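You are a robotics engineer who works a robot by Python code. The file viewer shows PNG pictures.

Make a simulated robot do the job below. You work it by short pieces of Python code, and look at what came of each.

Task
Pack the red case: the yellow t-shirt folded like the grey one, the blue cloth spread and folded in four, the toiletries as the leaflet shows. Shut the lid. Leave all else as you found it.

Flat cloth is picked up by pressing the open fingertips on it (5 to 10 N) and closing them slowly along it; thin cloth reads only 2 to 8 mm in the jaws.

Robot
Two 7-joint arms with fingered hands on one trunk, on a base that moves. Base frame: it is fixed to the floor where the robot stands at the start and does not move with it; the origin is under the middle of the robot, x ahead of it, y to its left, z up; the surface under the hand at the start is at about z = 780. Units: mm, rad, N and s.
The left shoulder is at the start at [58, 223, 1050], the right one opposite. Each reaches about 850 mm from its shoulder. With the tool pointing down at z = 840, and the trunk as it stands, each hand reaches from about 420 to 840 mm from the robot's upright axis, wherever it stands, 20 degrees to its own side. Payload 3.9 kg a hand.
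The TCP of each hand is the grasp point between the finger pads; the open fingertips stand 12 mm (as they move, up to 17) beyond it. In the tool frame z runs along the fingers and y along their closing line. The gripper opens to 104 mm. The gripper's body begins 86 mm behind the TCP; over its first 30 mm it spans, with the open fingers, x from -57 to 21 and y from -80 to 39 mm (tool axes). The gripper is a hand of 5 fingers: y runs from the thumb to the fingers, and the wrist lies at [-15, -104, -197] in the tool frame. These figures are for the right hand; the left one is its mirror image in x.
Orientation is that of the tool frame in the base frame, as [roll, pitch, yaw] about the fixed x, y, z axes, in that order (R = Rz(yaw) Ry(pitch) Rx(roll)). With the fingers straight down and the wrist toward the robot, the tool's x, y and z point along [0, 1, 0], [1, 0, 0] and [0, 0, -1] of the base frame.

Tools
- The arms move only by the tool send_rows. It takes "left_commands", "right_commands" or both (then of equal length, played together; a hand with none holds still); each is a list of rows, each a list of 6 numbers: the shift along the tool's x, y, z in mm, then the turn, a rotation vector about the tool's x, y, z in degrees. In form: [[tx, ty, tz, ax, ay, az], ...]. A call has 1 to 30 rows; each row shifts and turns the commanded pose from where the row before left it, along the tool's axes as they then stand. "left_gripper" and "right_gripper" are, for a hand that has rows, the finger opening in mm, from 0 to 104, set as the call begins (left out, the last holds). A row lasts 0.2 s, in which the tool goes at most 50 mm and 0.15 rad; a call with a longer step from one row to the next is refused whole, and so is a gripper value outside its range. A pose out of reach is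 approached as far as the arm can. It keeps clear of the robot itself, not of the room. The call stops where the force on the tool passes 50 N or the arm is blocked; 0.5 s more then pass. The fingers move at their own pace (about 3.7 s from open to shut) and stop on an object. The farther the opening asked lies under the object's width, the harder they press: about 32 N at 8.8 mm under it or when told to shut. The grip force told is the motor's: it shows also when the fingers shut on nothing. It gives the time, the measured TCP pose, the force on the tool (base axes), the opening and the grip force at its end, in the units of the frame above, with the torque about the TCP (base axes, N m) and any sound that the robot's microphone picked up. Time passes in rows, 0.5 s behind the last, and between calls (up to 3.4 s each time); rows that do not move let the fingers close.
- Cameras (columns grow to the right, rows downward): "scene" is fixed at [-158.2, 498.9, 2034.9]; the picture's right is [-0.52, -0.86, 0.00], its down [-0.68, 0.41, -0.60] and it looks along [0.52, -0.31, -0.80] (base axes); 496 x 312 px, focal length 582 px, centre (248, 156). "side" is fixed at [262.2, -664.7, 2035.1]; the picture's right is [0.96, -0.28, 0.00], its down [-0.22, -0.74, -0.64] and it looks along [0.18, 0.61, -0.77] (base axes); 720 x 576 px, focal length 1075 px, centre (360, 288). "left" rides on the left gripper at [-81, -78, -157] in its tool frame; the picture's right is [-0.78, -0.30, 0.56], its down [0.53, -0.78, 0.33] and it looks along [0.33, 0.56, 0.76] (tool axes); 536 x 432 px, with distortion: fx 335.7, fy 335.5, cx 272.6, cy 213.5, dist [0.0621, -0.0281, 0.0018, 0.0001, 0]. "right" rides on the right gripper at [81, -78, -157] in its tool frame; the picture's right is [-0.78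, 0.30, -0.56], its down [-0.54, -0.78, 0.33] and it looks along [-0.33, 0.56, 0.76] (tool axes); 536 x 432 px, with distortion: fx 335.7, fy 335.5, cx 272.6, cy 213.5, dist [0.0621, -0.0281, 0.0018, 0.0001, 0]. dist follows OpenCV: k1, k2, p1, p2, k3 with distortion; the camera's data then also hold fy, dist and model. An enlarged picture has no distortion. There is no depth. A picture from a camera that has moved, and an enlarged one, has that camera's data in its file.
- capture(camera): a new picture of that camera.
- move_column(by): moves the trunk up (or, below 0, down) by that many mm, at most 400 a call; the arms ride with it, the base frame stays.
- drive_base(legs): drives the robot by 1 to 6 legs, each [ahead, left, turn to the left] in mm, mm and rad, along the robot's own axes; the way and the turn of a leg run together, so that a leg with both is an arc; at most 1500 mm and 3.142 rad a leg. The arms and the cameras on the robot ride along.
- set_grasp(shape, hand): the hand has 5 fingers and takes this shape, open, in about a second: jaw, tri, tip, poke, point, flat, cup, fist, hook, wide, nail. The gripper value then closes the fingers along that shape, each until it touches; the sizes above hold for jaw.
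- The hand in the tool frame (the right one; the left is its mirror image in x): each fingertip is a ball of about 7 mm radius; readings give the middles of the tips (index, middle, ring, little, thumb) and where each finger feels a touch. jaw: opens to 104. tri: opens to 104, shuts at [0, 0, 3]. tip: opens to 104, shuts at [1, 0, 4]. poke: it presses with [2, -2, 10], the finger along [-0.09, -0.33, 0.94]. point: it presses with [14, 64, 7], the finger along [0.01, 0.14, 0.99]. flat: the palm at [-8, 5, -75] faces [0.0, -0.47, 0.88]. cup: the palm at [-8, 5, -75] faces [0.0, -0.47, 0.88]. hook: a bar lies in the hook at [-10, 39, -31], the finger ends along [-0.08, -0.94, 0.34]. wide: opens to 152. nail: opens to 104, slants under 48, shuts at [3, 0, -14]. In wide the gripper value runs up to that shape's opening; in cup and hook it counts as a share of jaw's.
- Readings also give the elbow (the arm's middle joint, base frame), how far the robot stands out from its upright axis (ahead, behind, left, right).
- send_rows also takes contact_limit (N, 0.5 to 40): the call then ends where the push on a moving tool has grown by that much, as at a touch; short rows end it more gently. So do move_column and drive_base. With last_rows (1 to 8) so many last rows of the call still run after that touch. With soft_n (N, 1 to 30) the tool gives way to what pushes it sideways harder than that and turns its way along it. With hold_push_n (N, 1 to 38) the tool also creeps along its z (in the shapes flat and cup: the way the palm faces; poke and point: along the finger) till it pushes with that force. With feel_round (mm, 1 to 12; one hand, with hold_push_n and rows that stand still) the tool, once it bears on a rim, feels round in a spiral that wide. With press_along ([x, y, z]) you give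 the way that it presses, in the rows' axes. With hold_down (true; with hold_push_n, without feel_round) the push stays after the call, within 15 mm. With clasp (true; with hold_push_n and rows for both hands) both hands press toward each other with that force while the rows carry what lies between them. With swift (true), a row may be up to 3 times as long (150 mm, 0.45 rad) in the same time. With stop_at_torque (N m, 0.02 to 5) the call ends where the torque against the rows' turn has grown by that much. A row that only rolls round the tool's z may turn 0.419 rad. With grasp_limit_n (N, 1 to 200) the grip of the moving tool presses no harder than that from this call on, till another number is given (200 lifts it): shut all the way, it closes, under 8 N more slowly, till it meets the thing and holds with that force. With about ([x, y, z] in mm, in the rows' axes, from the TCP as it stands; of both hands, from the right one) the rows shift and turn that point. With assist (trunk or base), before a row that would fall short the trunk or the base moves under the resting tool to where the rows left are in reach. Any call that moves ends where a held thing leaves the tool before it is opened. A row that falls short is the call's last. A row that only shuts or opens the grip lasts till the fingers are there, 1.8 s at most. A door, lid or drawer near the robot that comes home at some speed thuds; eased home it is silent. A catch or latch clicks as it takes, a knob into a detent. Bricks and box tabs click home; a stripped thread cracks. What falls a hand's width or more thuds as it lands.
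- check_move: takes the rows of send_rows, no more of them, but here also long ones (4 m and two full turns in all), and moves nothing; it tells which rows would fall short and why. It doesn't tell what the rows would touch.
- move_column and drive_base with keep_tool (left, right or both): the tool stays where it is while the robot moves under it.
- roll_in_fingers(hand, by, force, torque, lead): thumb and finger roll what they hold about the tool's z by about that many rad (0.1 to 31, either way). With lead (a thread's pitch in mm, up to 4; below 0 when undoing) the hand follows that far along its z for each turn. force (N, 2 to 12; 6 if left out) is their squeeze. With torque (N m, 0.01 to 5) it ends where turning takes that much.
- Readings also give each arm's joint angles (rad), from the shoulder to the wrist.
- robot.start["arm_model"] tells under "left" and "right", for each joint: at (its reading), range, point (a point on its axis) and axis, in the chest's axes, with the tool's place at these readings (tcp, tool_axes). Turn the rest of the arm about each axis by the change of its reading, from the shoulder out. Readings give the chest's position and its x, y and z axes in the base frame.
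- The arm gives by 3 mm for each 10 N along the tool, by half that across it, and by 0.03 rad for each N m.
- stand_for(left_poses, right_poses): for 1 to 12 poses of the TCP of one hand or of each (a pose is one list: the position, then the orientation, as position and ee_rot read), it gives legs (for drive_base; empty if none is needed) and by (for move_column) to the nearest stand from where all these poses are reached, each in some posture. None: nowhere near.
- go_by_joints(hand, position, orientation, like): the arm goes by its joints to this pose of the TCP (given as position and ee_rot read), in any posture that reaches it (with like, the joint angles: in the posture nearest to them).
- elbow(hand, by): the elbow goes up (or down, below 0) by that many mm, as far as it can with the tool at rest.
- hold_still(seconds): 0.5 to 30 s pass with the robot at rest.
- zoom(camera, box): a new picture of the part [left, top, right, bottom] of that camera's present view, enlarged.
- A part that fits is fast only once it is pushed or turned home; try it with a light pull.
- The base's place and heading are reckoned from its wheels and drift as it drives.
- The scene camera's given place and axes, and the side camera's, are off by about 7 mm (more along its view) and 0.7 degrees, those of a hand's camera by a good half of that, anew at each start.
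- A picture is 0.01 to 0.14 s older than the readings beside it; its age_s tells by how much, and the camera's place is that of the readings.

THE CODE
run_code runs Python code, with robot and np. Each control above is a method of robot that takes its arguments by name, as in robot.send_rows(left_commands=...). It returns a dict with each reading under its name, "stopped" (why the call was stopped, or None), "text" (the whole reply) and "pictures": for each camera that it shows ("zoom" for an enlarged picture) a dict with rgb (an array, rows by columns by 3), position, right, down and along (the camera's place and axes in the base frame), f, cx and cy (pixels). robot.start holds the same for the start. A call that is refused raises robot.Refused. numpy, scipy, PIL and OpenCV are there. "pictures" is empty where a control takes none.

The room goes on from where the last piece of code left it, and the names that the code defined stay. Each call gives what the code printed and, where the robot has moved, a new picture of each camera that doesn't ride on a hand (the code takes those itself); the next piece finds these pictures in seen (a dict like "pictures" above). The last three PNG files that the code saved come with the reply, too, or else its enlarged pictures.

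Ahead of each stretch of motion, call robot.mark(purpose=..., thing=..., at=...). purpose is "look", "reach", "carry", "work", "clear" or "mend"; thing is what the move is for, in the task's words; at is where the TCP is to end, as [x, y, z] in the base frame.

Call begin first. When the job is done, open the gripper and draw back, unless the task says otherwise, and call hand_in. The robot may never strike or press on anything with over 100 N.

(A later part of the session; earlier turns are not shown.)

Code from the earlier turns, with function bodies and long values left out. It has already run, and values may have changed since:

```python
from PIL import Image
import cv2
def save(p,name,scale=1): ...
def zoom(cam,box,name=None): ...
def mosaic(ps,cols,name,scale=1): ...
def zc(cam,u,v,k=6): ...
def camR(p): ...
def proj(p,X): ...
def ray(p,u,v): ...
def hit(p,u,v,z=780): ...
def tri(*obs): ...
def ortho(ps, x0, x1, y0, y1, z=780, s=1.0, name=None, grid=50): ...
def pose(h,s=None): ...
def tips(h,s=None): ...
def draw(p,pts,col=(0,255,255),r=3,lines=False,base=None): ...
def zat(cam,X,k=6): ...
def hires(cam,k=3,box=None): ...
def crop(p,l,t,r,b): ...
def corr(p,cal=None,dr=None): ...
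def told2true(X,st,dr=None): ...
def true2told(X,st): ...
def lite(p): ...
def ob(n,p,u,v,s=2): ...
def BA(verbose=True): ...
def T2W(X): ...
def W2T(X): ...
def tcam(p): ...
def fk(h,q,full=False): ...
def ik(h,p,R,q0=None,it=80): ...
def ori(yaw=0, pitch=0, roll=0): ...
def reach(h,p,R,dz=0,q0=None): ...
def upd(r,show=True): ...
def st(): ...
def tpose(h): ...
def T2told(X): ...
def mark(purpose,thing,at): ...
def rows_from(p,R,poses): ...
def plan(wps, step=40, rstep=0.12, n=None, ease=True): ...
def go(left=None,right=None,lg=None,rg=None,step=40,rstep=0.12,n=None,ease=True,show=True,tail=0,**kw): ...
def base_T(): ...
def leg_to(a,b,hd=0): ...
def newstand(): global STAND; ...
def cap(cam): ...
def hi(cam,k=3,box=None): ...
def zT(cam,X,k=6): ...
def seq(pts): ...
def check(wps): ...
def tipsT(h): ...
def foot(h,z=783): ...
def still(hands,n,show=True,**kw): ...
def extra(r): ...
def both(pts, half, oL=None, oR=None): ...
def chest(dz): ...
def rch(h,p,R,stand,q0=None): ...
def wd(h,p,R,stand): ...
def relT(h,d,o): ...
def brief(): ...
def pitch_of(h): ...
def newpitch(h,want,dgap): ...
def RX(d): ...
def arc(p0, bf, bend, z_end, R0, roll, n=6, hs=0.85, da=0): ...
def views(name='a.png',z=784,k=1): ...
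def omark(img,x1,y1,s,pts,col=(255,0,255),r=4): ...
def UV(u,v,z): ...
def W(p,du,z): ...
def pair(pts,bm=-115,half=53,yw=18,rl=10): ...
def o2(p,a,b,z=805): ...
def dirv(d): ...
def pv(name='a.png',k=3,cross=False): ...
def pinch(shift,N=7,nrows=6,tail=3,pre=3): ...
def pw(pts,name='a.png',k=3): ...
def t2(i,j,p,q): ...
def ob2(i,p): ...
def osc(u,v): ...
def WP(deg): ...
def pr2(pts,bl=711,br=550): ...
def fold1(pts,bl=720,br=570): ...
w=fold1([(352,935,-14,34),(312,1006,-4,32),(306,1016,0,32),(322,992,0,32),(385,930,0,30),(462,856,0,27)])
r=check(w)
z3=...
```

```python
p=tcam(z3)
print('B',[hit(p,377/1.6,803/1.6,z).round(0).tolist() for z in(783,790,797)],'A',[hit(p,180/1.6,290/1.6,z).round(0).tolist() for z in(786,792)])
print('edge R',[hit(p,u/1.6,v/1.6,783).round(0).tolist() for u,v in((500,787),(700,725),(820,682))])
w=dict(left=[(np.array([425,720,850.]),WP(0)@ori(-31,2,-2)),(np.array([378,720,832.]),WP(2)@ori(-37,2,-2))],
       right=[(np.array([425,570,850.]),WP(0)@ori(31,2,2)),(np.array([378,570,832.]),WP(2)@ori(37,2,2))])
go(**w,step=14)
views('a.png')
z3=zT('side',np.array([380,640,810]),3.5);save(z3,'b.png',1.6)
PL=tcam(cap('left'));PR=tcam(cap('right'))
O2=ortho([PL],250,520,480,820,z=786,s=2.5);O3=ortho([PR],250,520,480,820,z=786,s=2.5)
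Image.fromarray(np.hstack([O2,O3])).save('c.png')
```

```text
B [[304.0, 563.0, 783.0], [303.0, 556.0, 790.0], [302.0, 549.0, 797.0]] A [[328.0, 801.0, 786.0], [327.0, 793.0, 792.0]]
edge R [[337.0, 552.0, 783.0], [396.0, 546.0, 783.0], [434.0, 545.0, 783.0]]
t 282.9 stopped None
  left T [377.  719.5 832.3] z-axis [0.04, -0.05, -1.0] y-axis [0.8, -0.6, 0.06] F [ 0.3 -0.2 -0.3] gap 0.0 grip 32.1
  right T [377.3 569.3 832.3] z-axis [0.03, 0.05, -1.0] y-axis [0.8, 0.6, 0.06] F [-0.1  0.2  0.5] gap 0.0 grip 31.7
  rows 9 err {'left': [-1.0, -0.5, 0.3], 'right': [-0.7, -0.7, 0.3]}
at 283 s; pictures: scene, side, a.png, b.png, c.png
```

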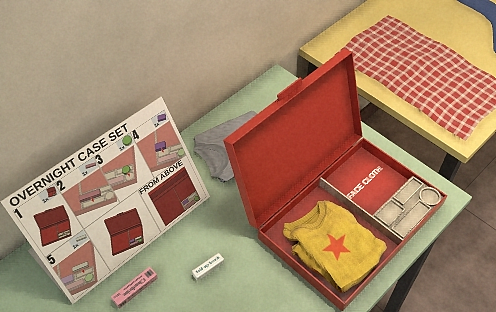

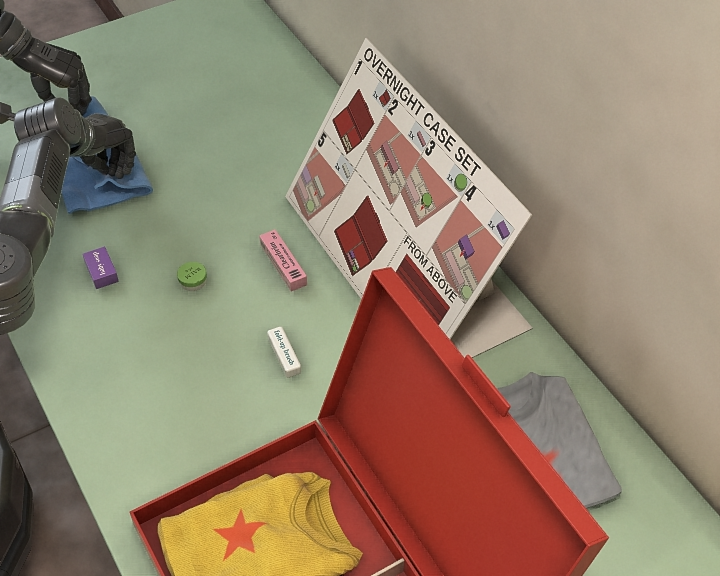

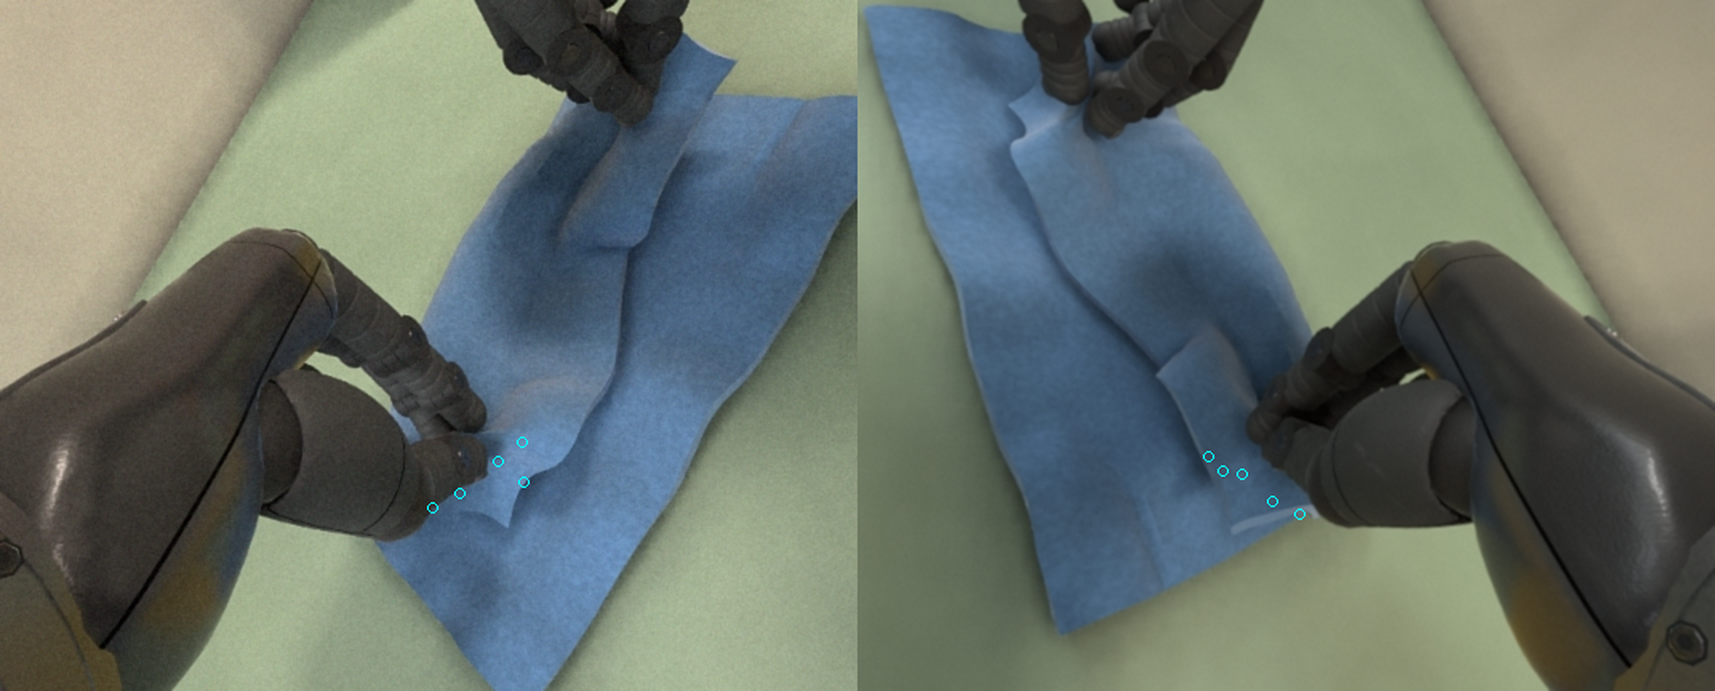

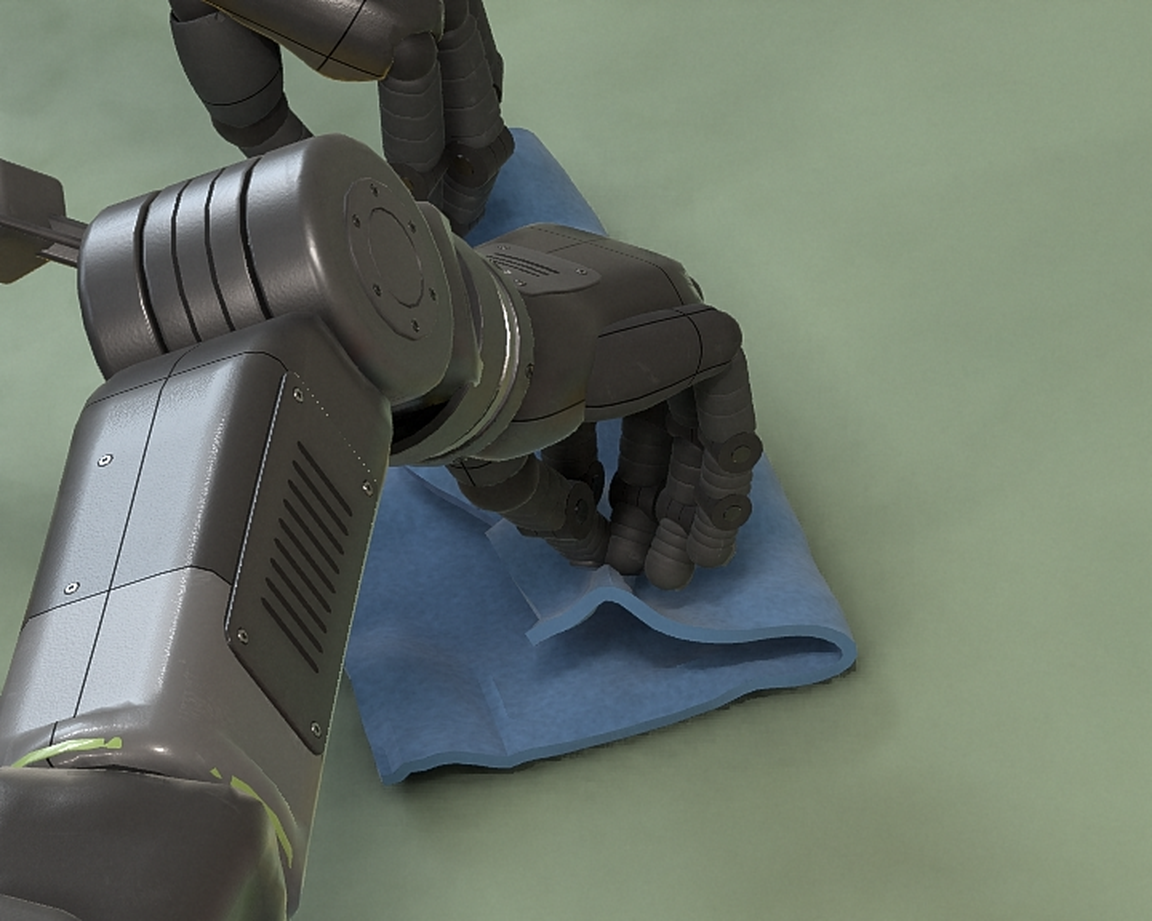

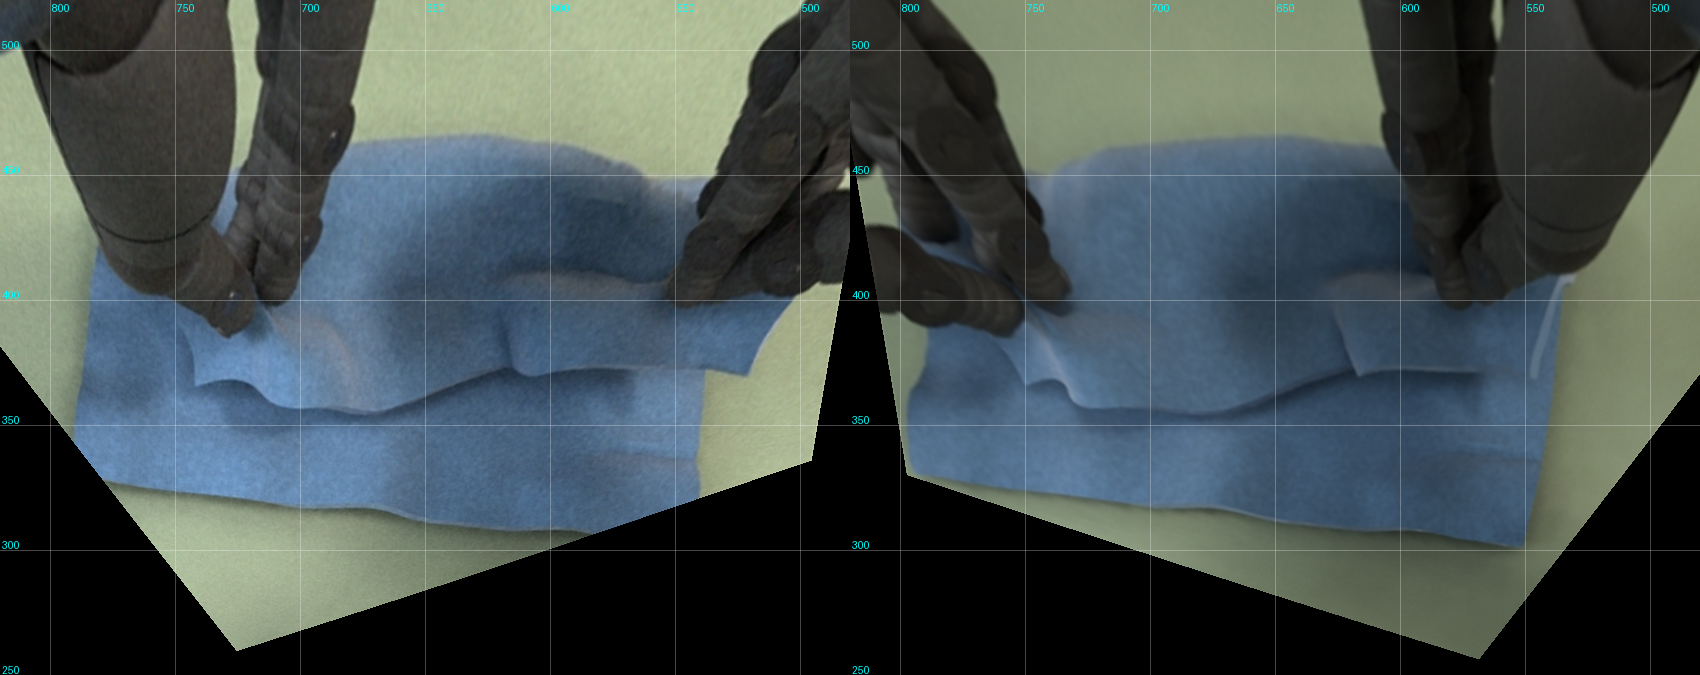

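```python
go(left=[(np.array([362,749,811.]),WP(2)@ori(-46,2,-2))],right=[(np.array([343,583,811.]),WP(2)@ori(35,2,2))],step=10)
views('a.png')
z3=zT('side',np.array([380,640,810]),3.5);save(z3,'b.png',1.6)
PL=tcam(cap('left'));PR=tcam(cap('right'))
O2=ortho([PL],260,480,510,820,z=790,s=3,grid=20);O3=ortho([PR],260,480,510,820,z=790,s=3,grid=20)
Image.fromarray(np.hstack([O2,O3])).save('c.png')
```

```text
t 284.7 stopped None
  left T [362.7 749.3 810.6] z-axis [0.04, -0.05, -1.0] y-axis [0.69, -0.72, 0.06] F [ 0.3 -0.3  0.2] gap 0.0 grip 32.2
  right T [343.8 583.7 810.7] z-axis [0.05, 0.04, -1.0] y-axis [0.82, 0.58, 0.06] F [0.1 0.1 0.6] gap 0.0 grip 31.8
  rows 7 err {'left': [0.7, 0.3, -0.4], 'right': [0.8, 0.7, -0.3]}
at 285 s; pictures: scene, side, a.png, b.png, c.png
```

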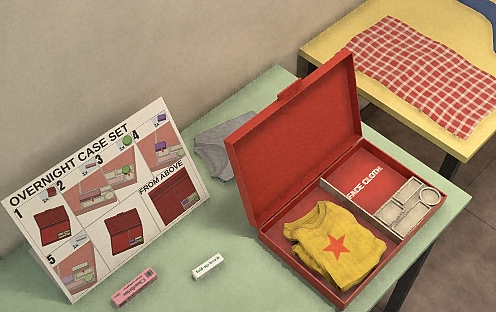

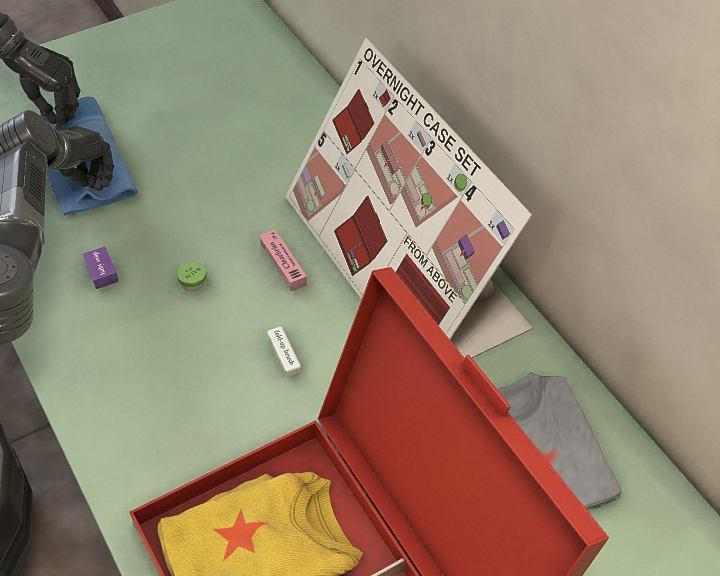

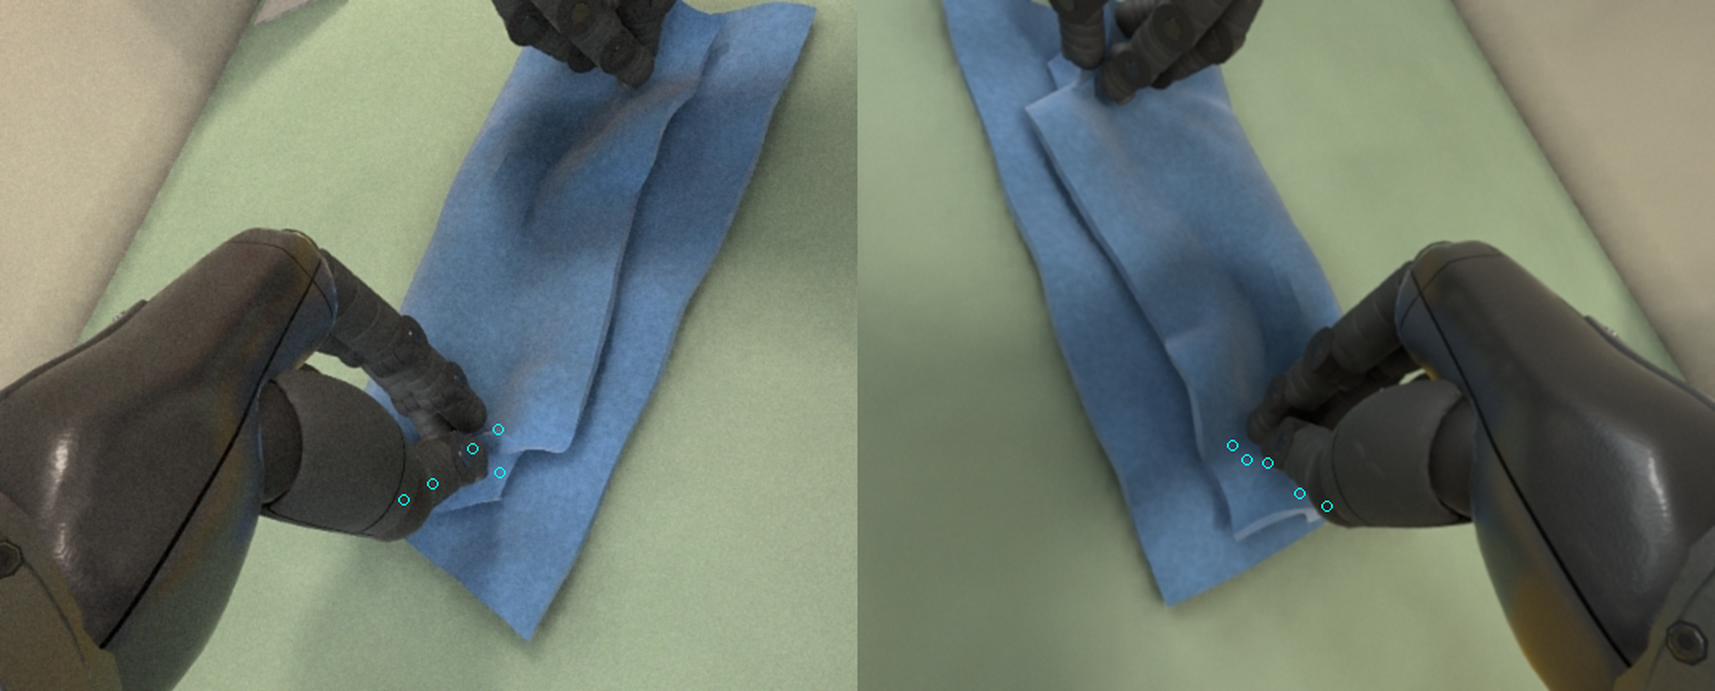

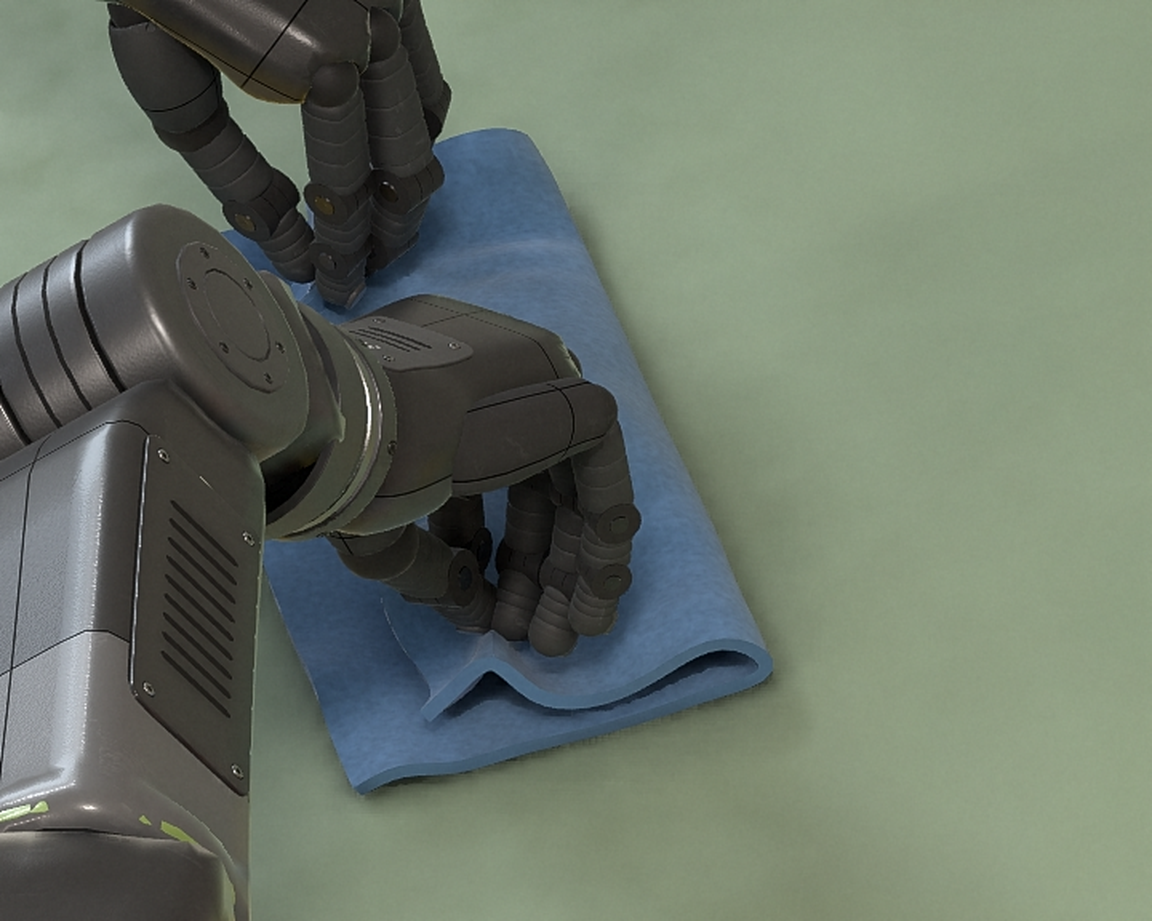

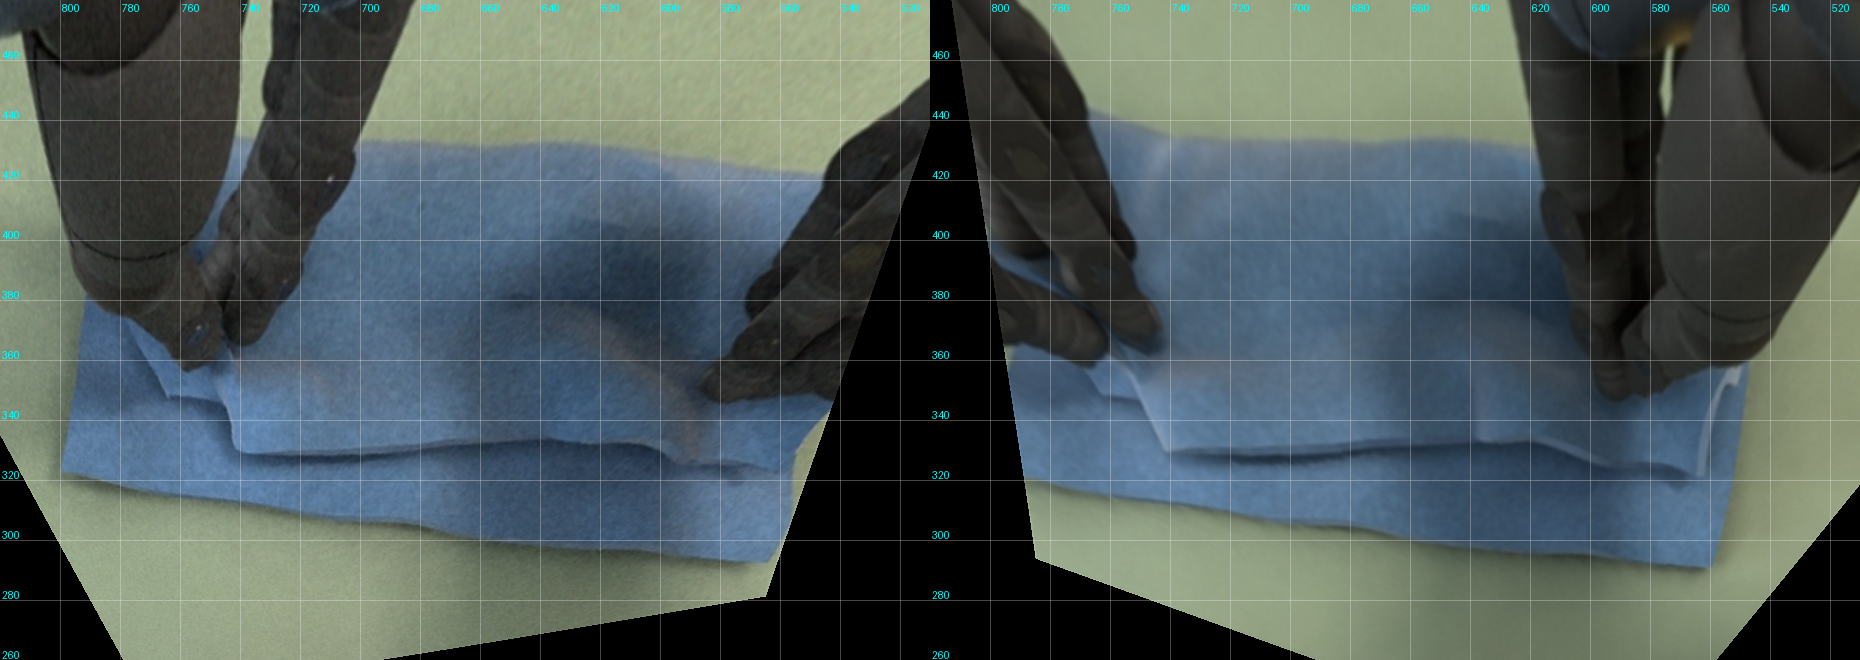

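```python
RL=WP(2)@ori(-46,2,-2);RR=WP(2)@ori(37,2,2)
go(left=[(np.array([360,752,816.]),RL),(np.array([358,754,812.]),RL)],right=[(np.array([337,585,820.]),RR),(np.array([332,587,812.]),RR)],n=4,show=False)
mark('clear','blue cloth',(340,670,870))
go(left=[(np.array([356,757,818.]),RL)],right=[(np.array([330,585,818.]),RR)],lg=36,rg=36,n=4,ease=False,show=False)
go(left=[(np.array([352,760,840.]),RL),(np.array([352,772,880.]),ori(-55,3,-2))],right=[(np.array([326,582,840.]),RR),(np.array([310,545,885.]),ori(20,3,2))],lg=48,rg=48,step=18)
views('a.png')
z3=zT('side',np.array([380,660,800]),3.5);save(z3,'b.png',1.6)
PL=tcam(cap('left'));PR=tcam(cap('right'))
O2=ortho([PL],260,480,510,820,z=790,s=3,grid=20);O3=ortho([PR],260,480,510,820,z=790,s=3,grid=20)
Image.fromarray(np.hstack([O2,O3])).save('c.png')
```

```text
t 289.0 stopped None
  left T [352.6 772.6 880. ] z-axis [-0.0, -0.07, -1.0] y-axis [0.57, -0.82, 0.05] F [ 0.2 -0.2 -0.1] gap 45.6 grip 0.0
  right T [309.4 544.8 884.9] z-axis [0.04, 0.05, -1.0] y-axis [0.94, 0.34, 0.05] F [-0.6  0.3  0.1] gap 45.8 grip 0.0
  rows 7 err {'left': [0.6, 0.6, -0.0], 'right': [-0.6, -0.2, -0.1]}
at 289 s; pictures: scene, side, a.png, b.png, c.png
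```

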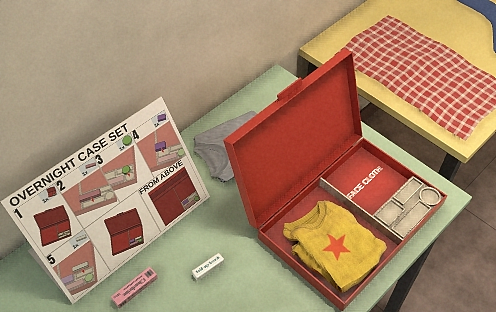

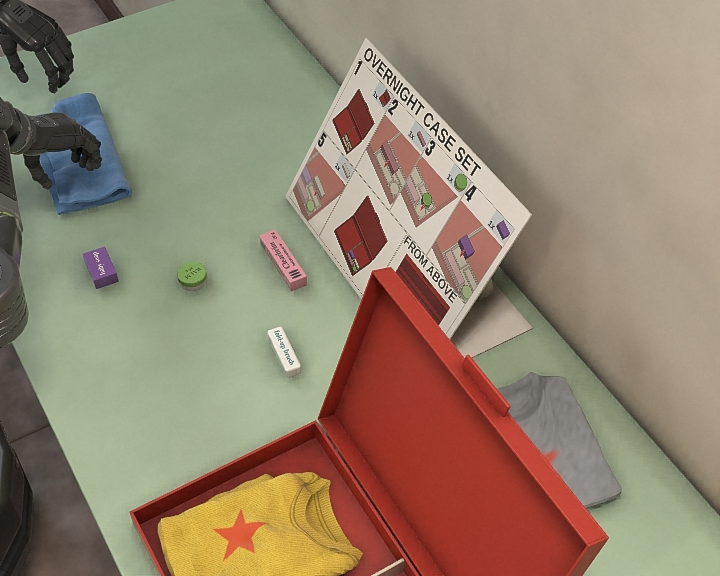

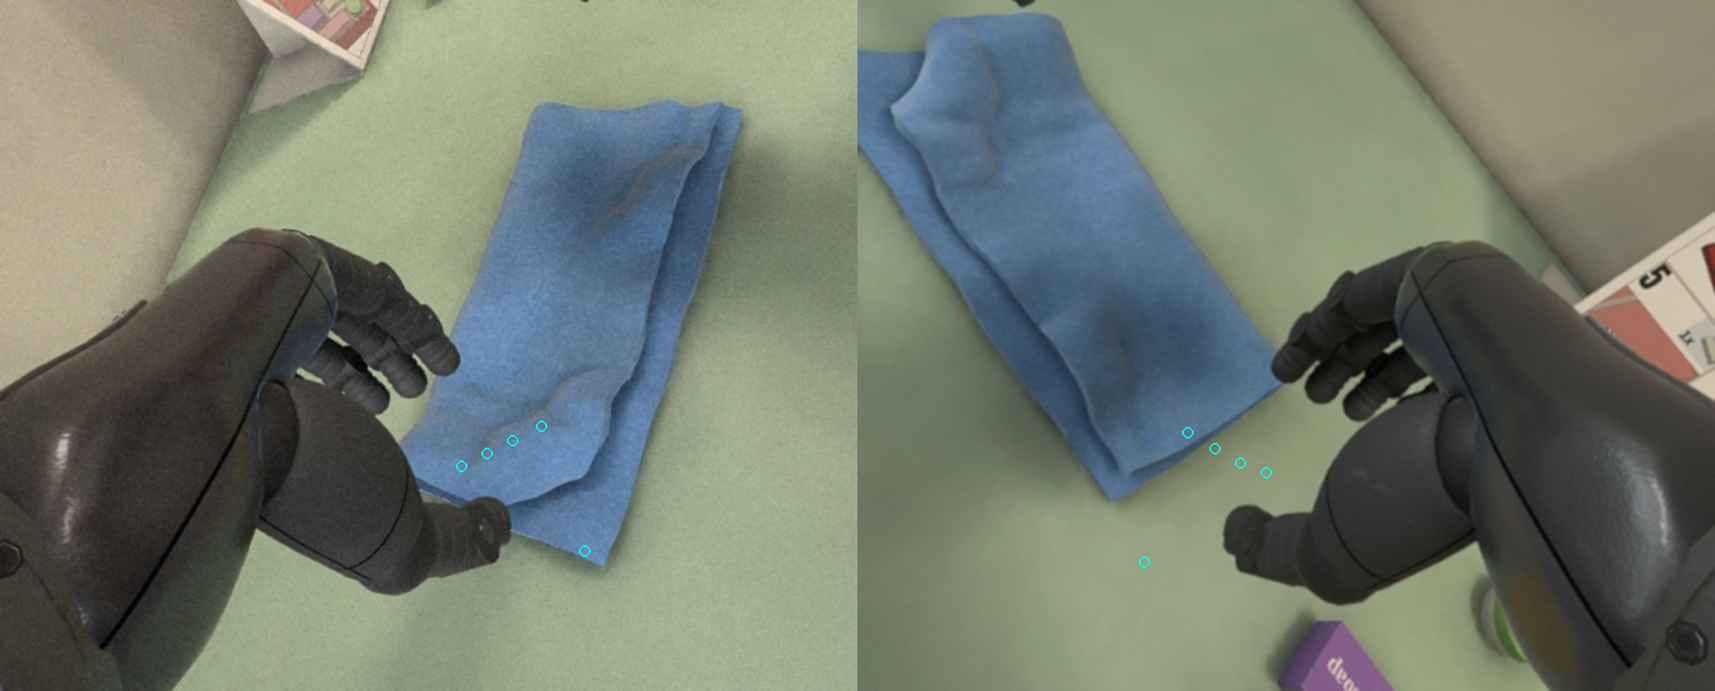

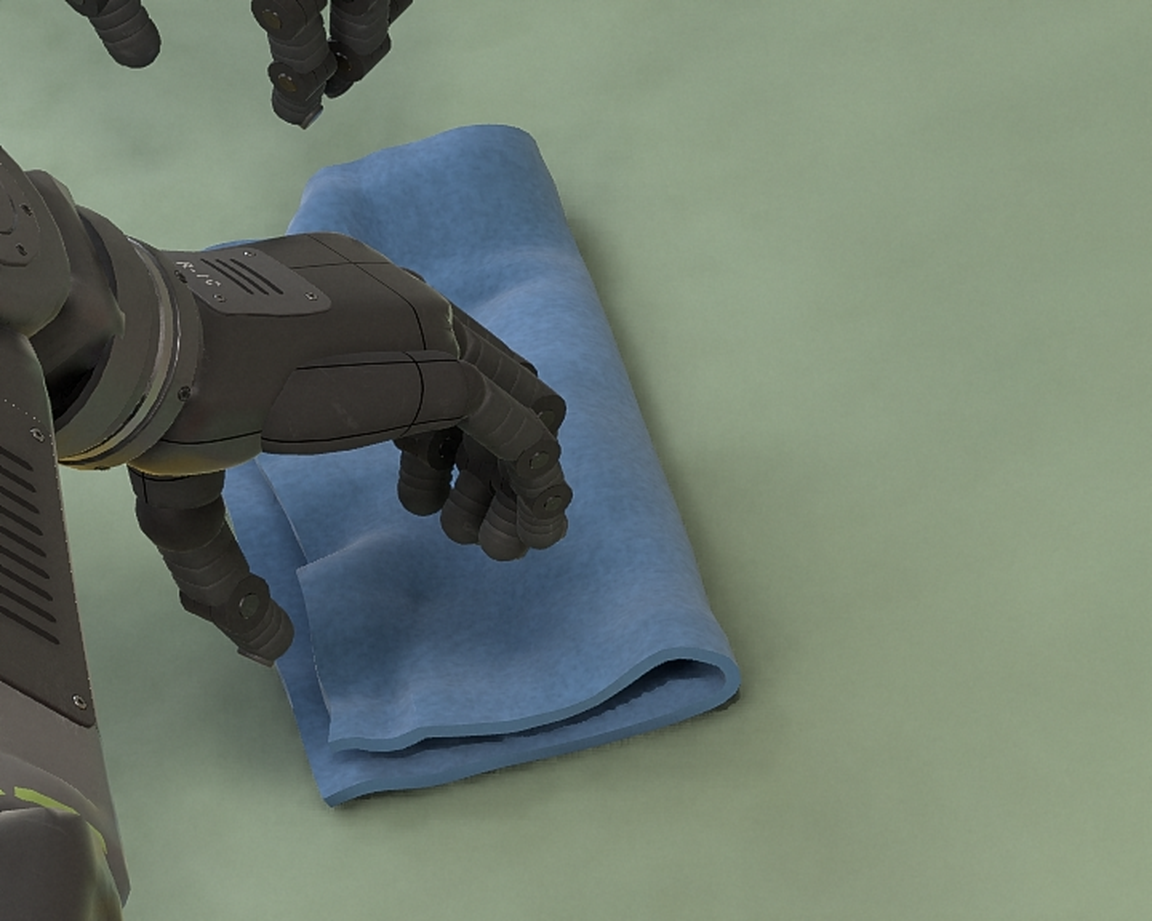

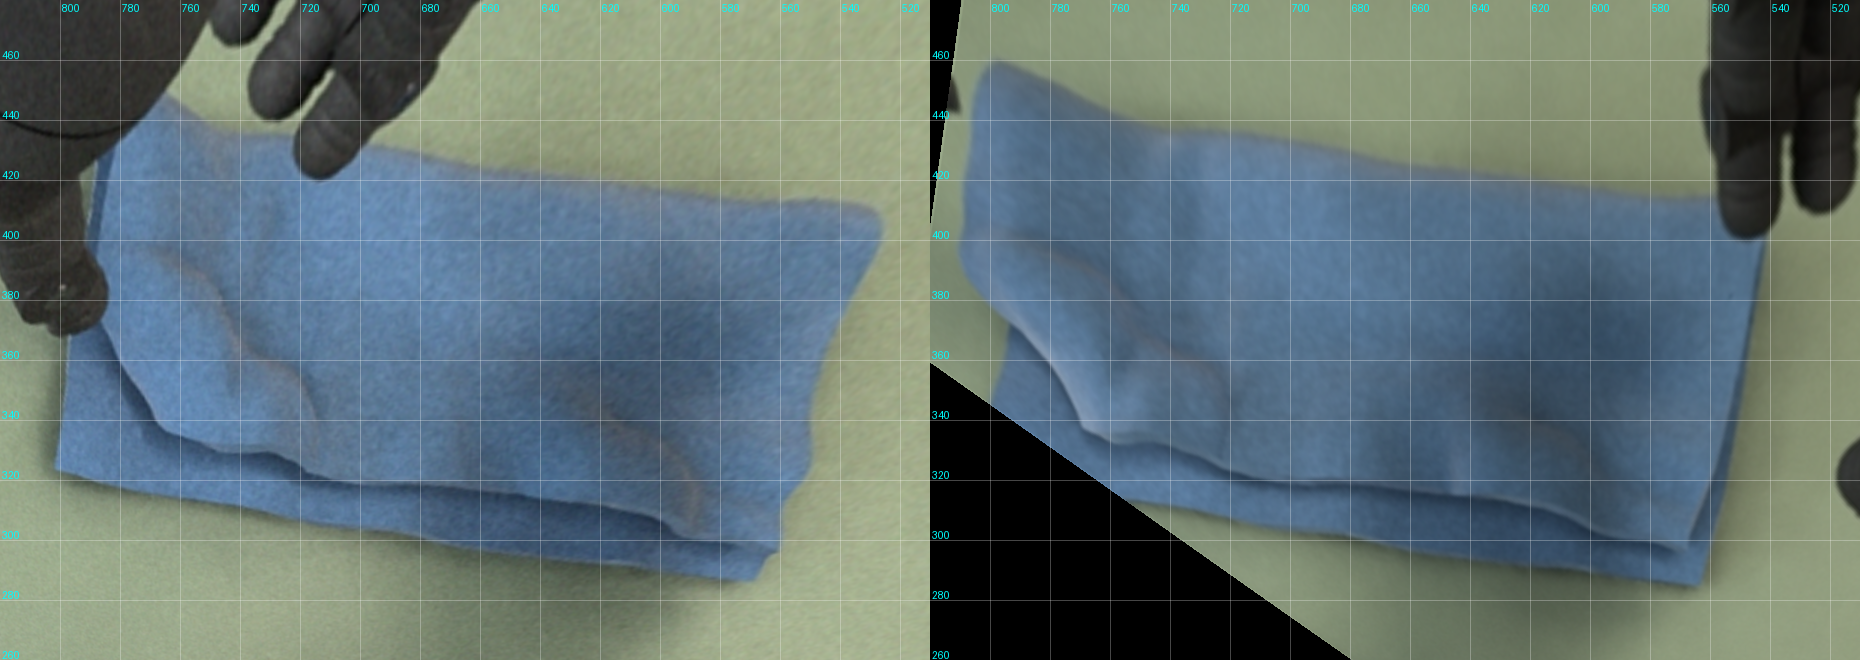

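```python
X=np.array([355,770,797.])
za=zT('left',X,4);zb=zT('right',X,6)
mosaic([za['rgb'],zb['rgb']],2,'a.png',1.7)
```

```text
at 289 s; pictures: a.png
```

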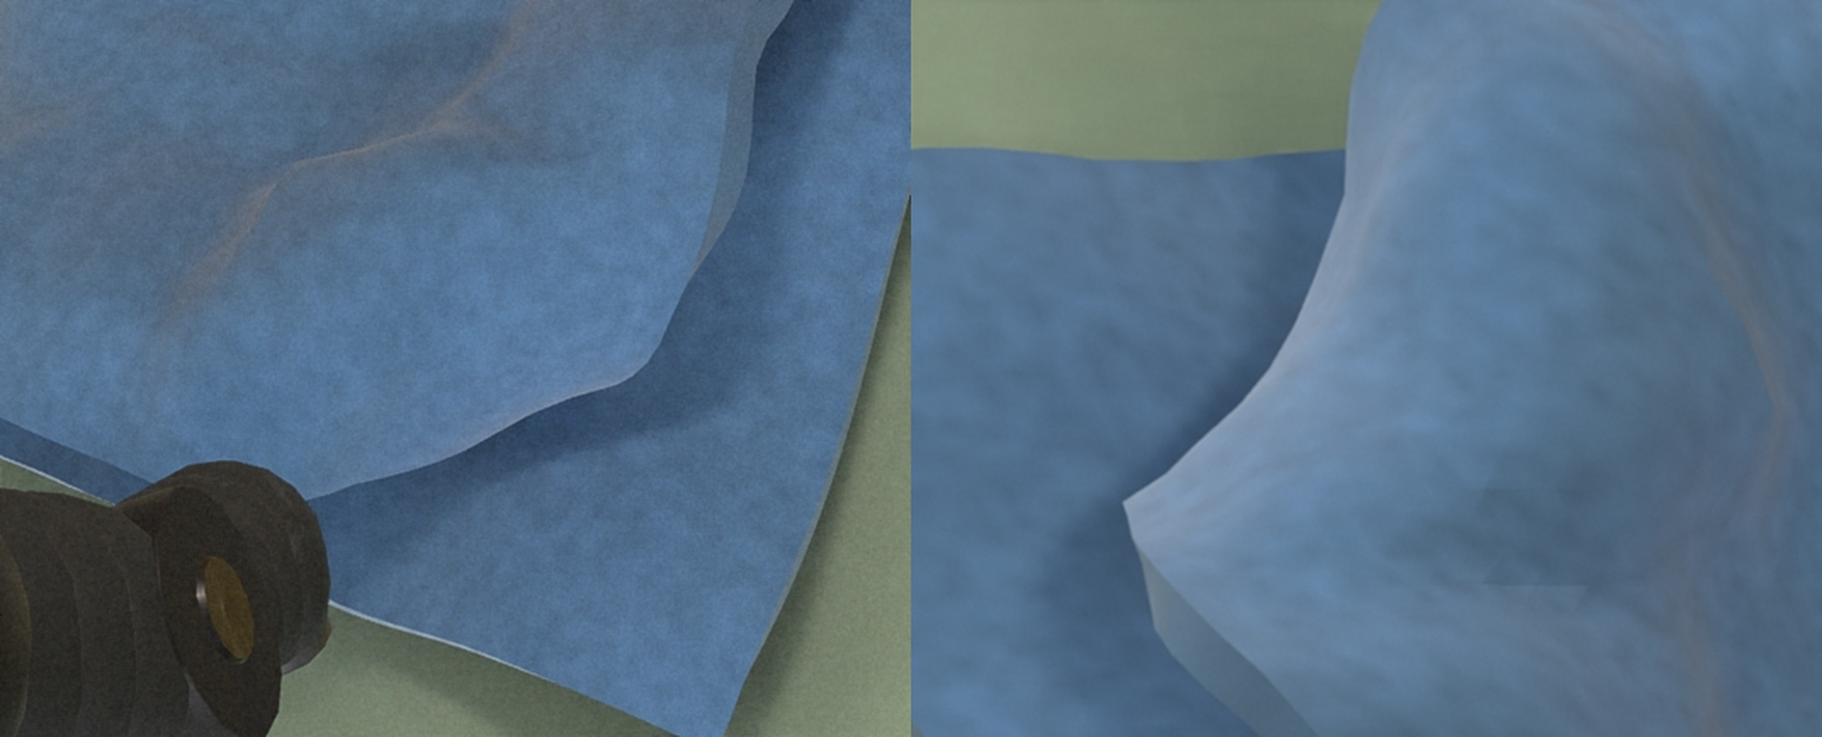

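```python
pr=np.array([354,599,0.])
wr=seq([((325,560,890),(-20,3,1)),((345,590,870),(-70,2,0)),(pr+[0,0,835],(-99,0,0))])
wl=seq([((335,850,900),(-40,3,-2)),((312,900,915),(-25,5,-2)),((305,915,920),(-20,6,-2))])
r=check({'left':wl+wl[-1:],'right':wr+seq([(pr+[0,0,797],(-99,0,0))])})
if 'every row' in r['text']:
    mark('reach','blue cloth right end',(354,599,800))
    go(left=wl,right=wr,rg=47,step=30,rstep=0.13)
    brief()
    PR=tcam(cap('right'))
    save(draw(PR,foot('right',790)),'a.png',1.6)
    z3=zT('side',np.array([360,600,800]),4.5);save(draw(tcam(z3),foot('right',790)),'b.png',1.5)
```

```text
every row is in reach
t 293.7 stopped None
  left T [304.6 914.7 919.7] z-axis [0.09, -0.07, -0.99] y-axis [0.93, -0.34, 0.11] F [ 0.3 -0.3 -0.1] gap 45.6 grip 0.1
  right T [353.6 599.7 835.6] z-axis [-0.0, -0.0, -1.0] y-axis [-0.15, -0.99, 0.0] F [-0.2  0.1  0.2] gap 46.8 grip 0.0
  rows 18 err {'left': [-0.4, -0.3, -0.3], 'right': [-0.4, 0.7, 0.6]}
  left tq [0.03, 0.04, 0.01] tips [[331.9, 898.4, 919.3], [337.8, 913.9, 918.3], [344.1, 929.2, 921.4], [275.4, 924.5, 913.5]]
  right tq [-0.02, -0.01, 0.02] tips [[354.4, 567.9, 831.6], [338.6, 571.6, 831.9], [321.2, 573.7, 835.7], [357.9, 630.0, 832.4]]
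Traceback (most recent call last):
  File "code127", line 10, in <module>
    save(draw(PR,foot('right',790)),'a.png',1.6)
    ~~~~^^^^^^^^^^^^^^^^^^^^^^^^^^^^^^^^^^^^^^^^
  File "code1", line 6, in save
    im=Image.fromarray(p['rgb'])
                       ~^^^^^^^
IndexError: only integers, slices (`:`), ellipsis (`...`), numpy.newaxis (`None`) and integer or boolean arrays are valid indices
at 294 s; pictures: scene, side
```

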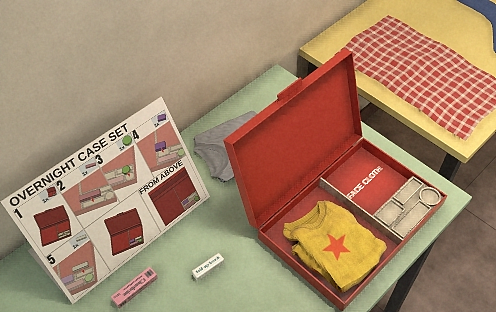

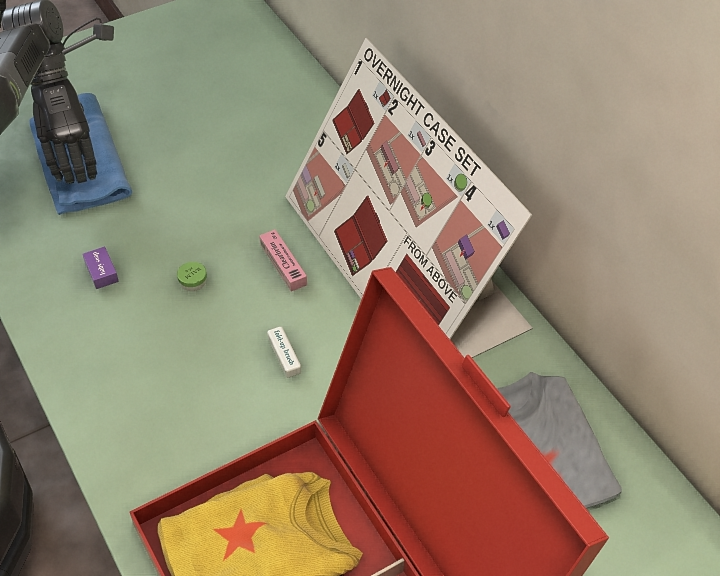

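```python
PR=tcam(cap('right'));PL=tcam(cap('left'))
mosaic([draw(PL,foot('right',790)),draw(PR,foot('right',790))],2,'a.png',1.6)
```

```text
at 294 s; pictures: a.png
```

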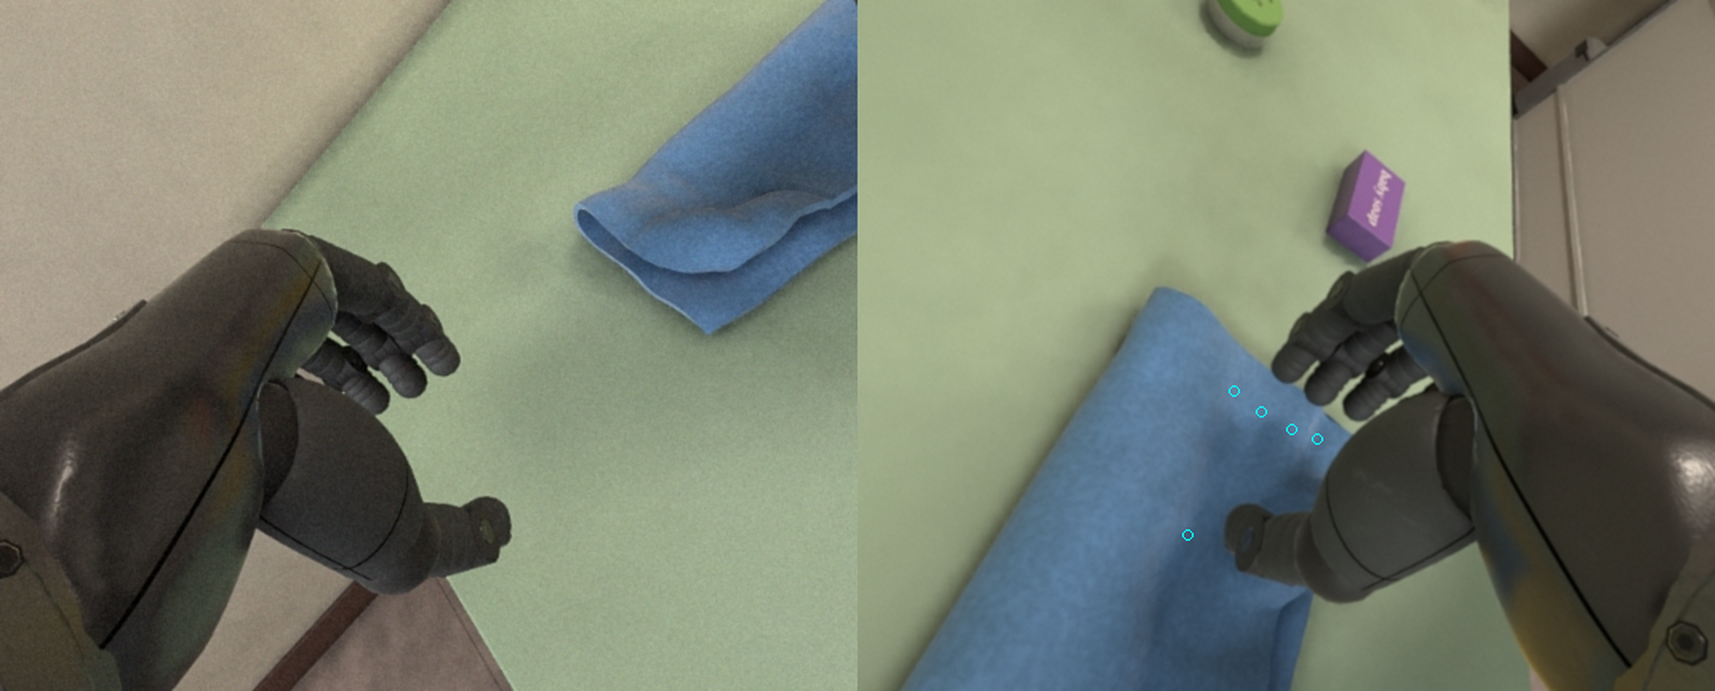

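```python
go(right=seq([((355,599,803),(-99,2.5,0))]),step=14)
r=pinch({'right':-8*dirv(-99)},N=9,nrows=7,tail=3)
brief()
z3=zT('side',np.array([355,595,800]),5);zr=zT('right',tpose('right')[0]+[0,0,-5],2)
mosaic([z3['rgb'],cv2.resize(zr['rgb'],(720,576))],2,'a.png',1.25)
```

```text
t 295.3 stopped None
  left T [304.6 914.6 919.8] z-axis [0.09, -0.07, -0.99] y-axis [0.93, -0.34, 0.11] F [ 0.4 -0.3  0.1] gap 45.6 grip 0.1
  right T [355.4 599.6 803.3] z-axis [-0.0, -0.04, -1.0] y-axis [-0.16, -0.99, 0.04] F [-0.4  0.1  0.3] gap 46.8 grip 0.0
  rows 5 err {'right': [0.4, 0.6, 0.3]}
t 298.6 stopped None
  left T [304.2 915.  919.7] z-axis [0.09, -0.07, -0.99] y-axis [0.93, -0.34, 0.11] F [ 0.4 -0.4  0.1] gap 45.6 grip 0.0
  right T [357.4 606.8 797.6] z-axis [-0.0, -0.04, -1.0] y-axis [-0.16, -0.99, 0.04] F [-0.2  0.2  7.9] gap 1.1 grip 32.2
  left tq [0.05, 0.05, 0.03] tips [[331.5, 898.7, 919.4], [337.4, 914.2, 918.4], [343.6, 929.5, 921.5], [274.9, 924.8, 913.5]]
  right tq [-0.04, -0.04, 0.05] tips [[363.0, 601.5, 794.0], [345.8, 602.1, 794.3], [329.8, 610.5, 796.7], [360.3, 620.0, 793.8]]
at 299 s; pictures: scene, side, a.png
```

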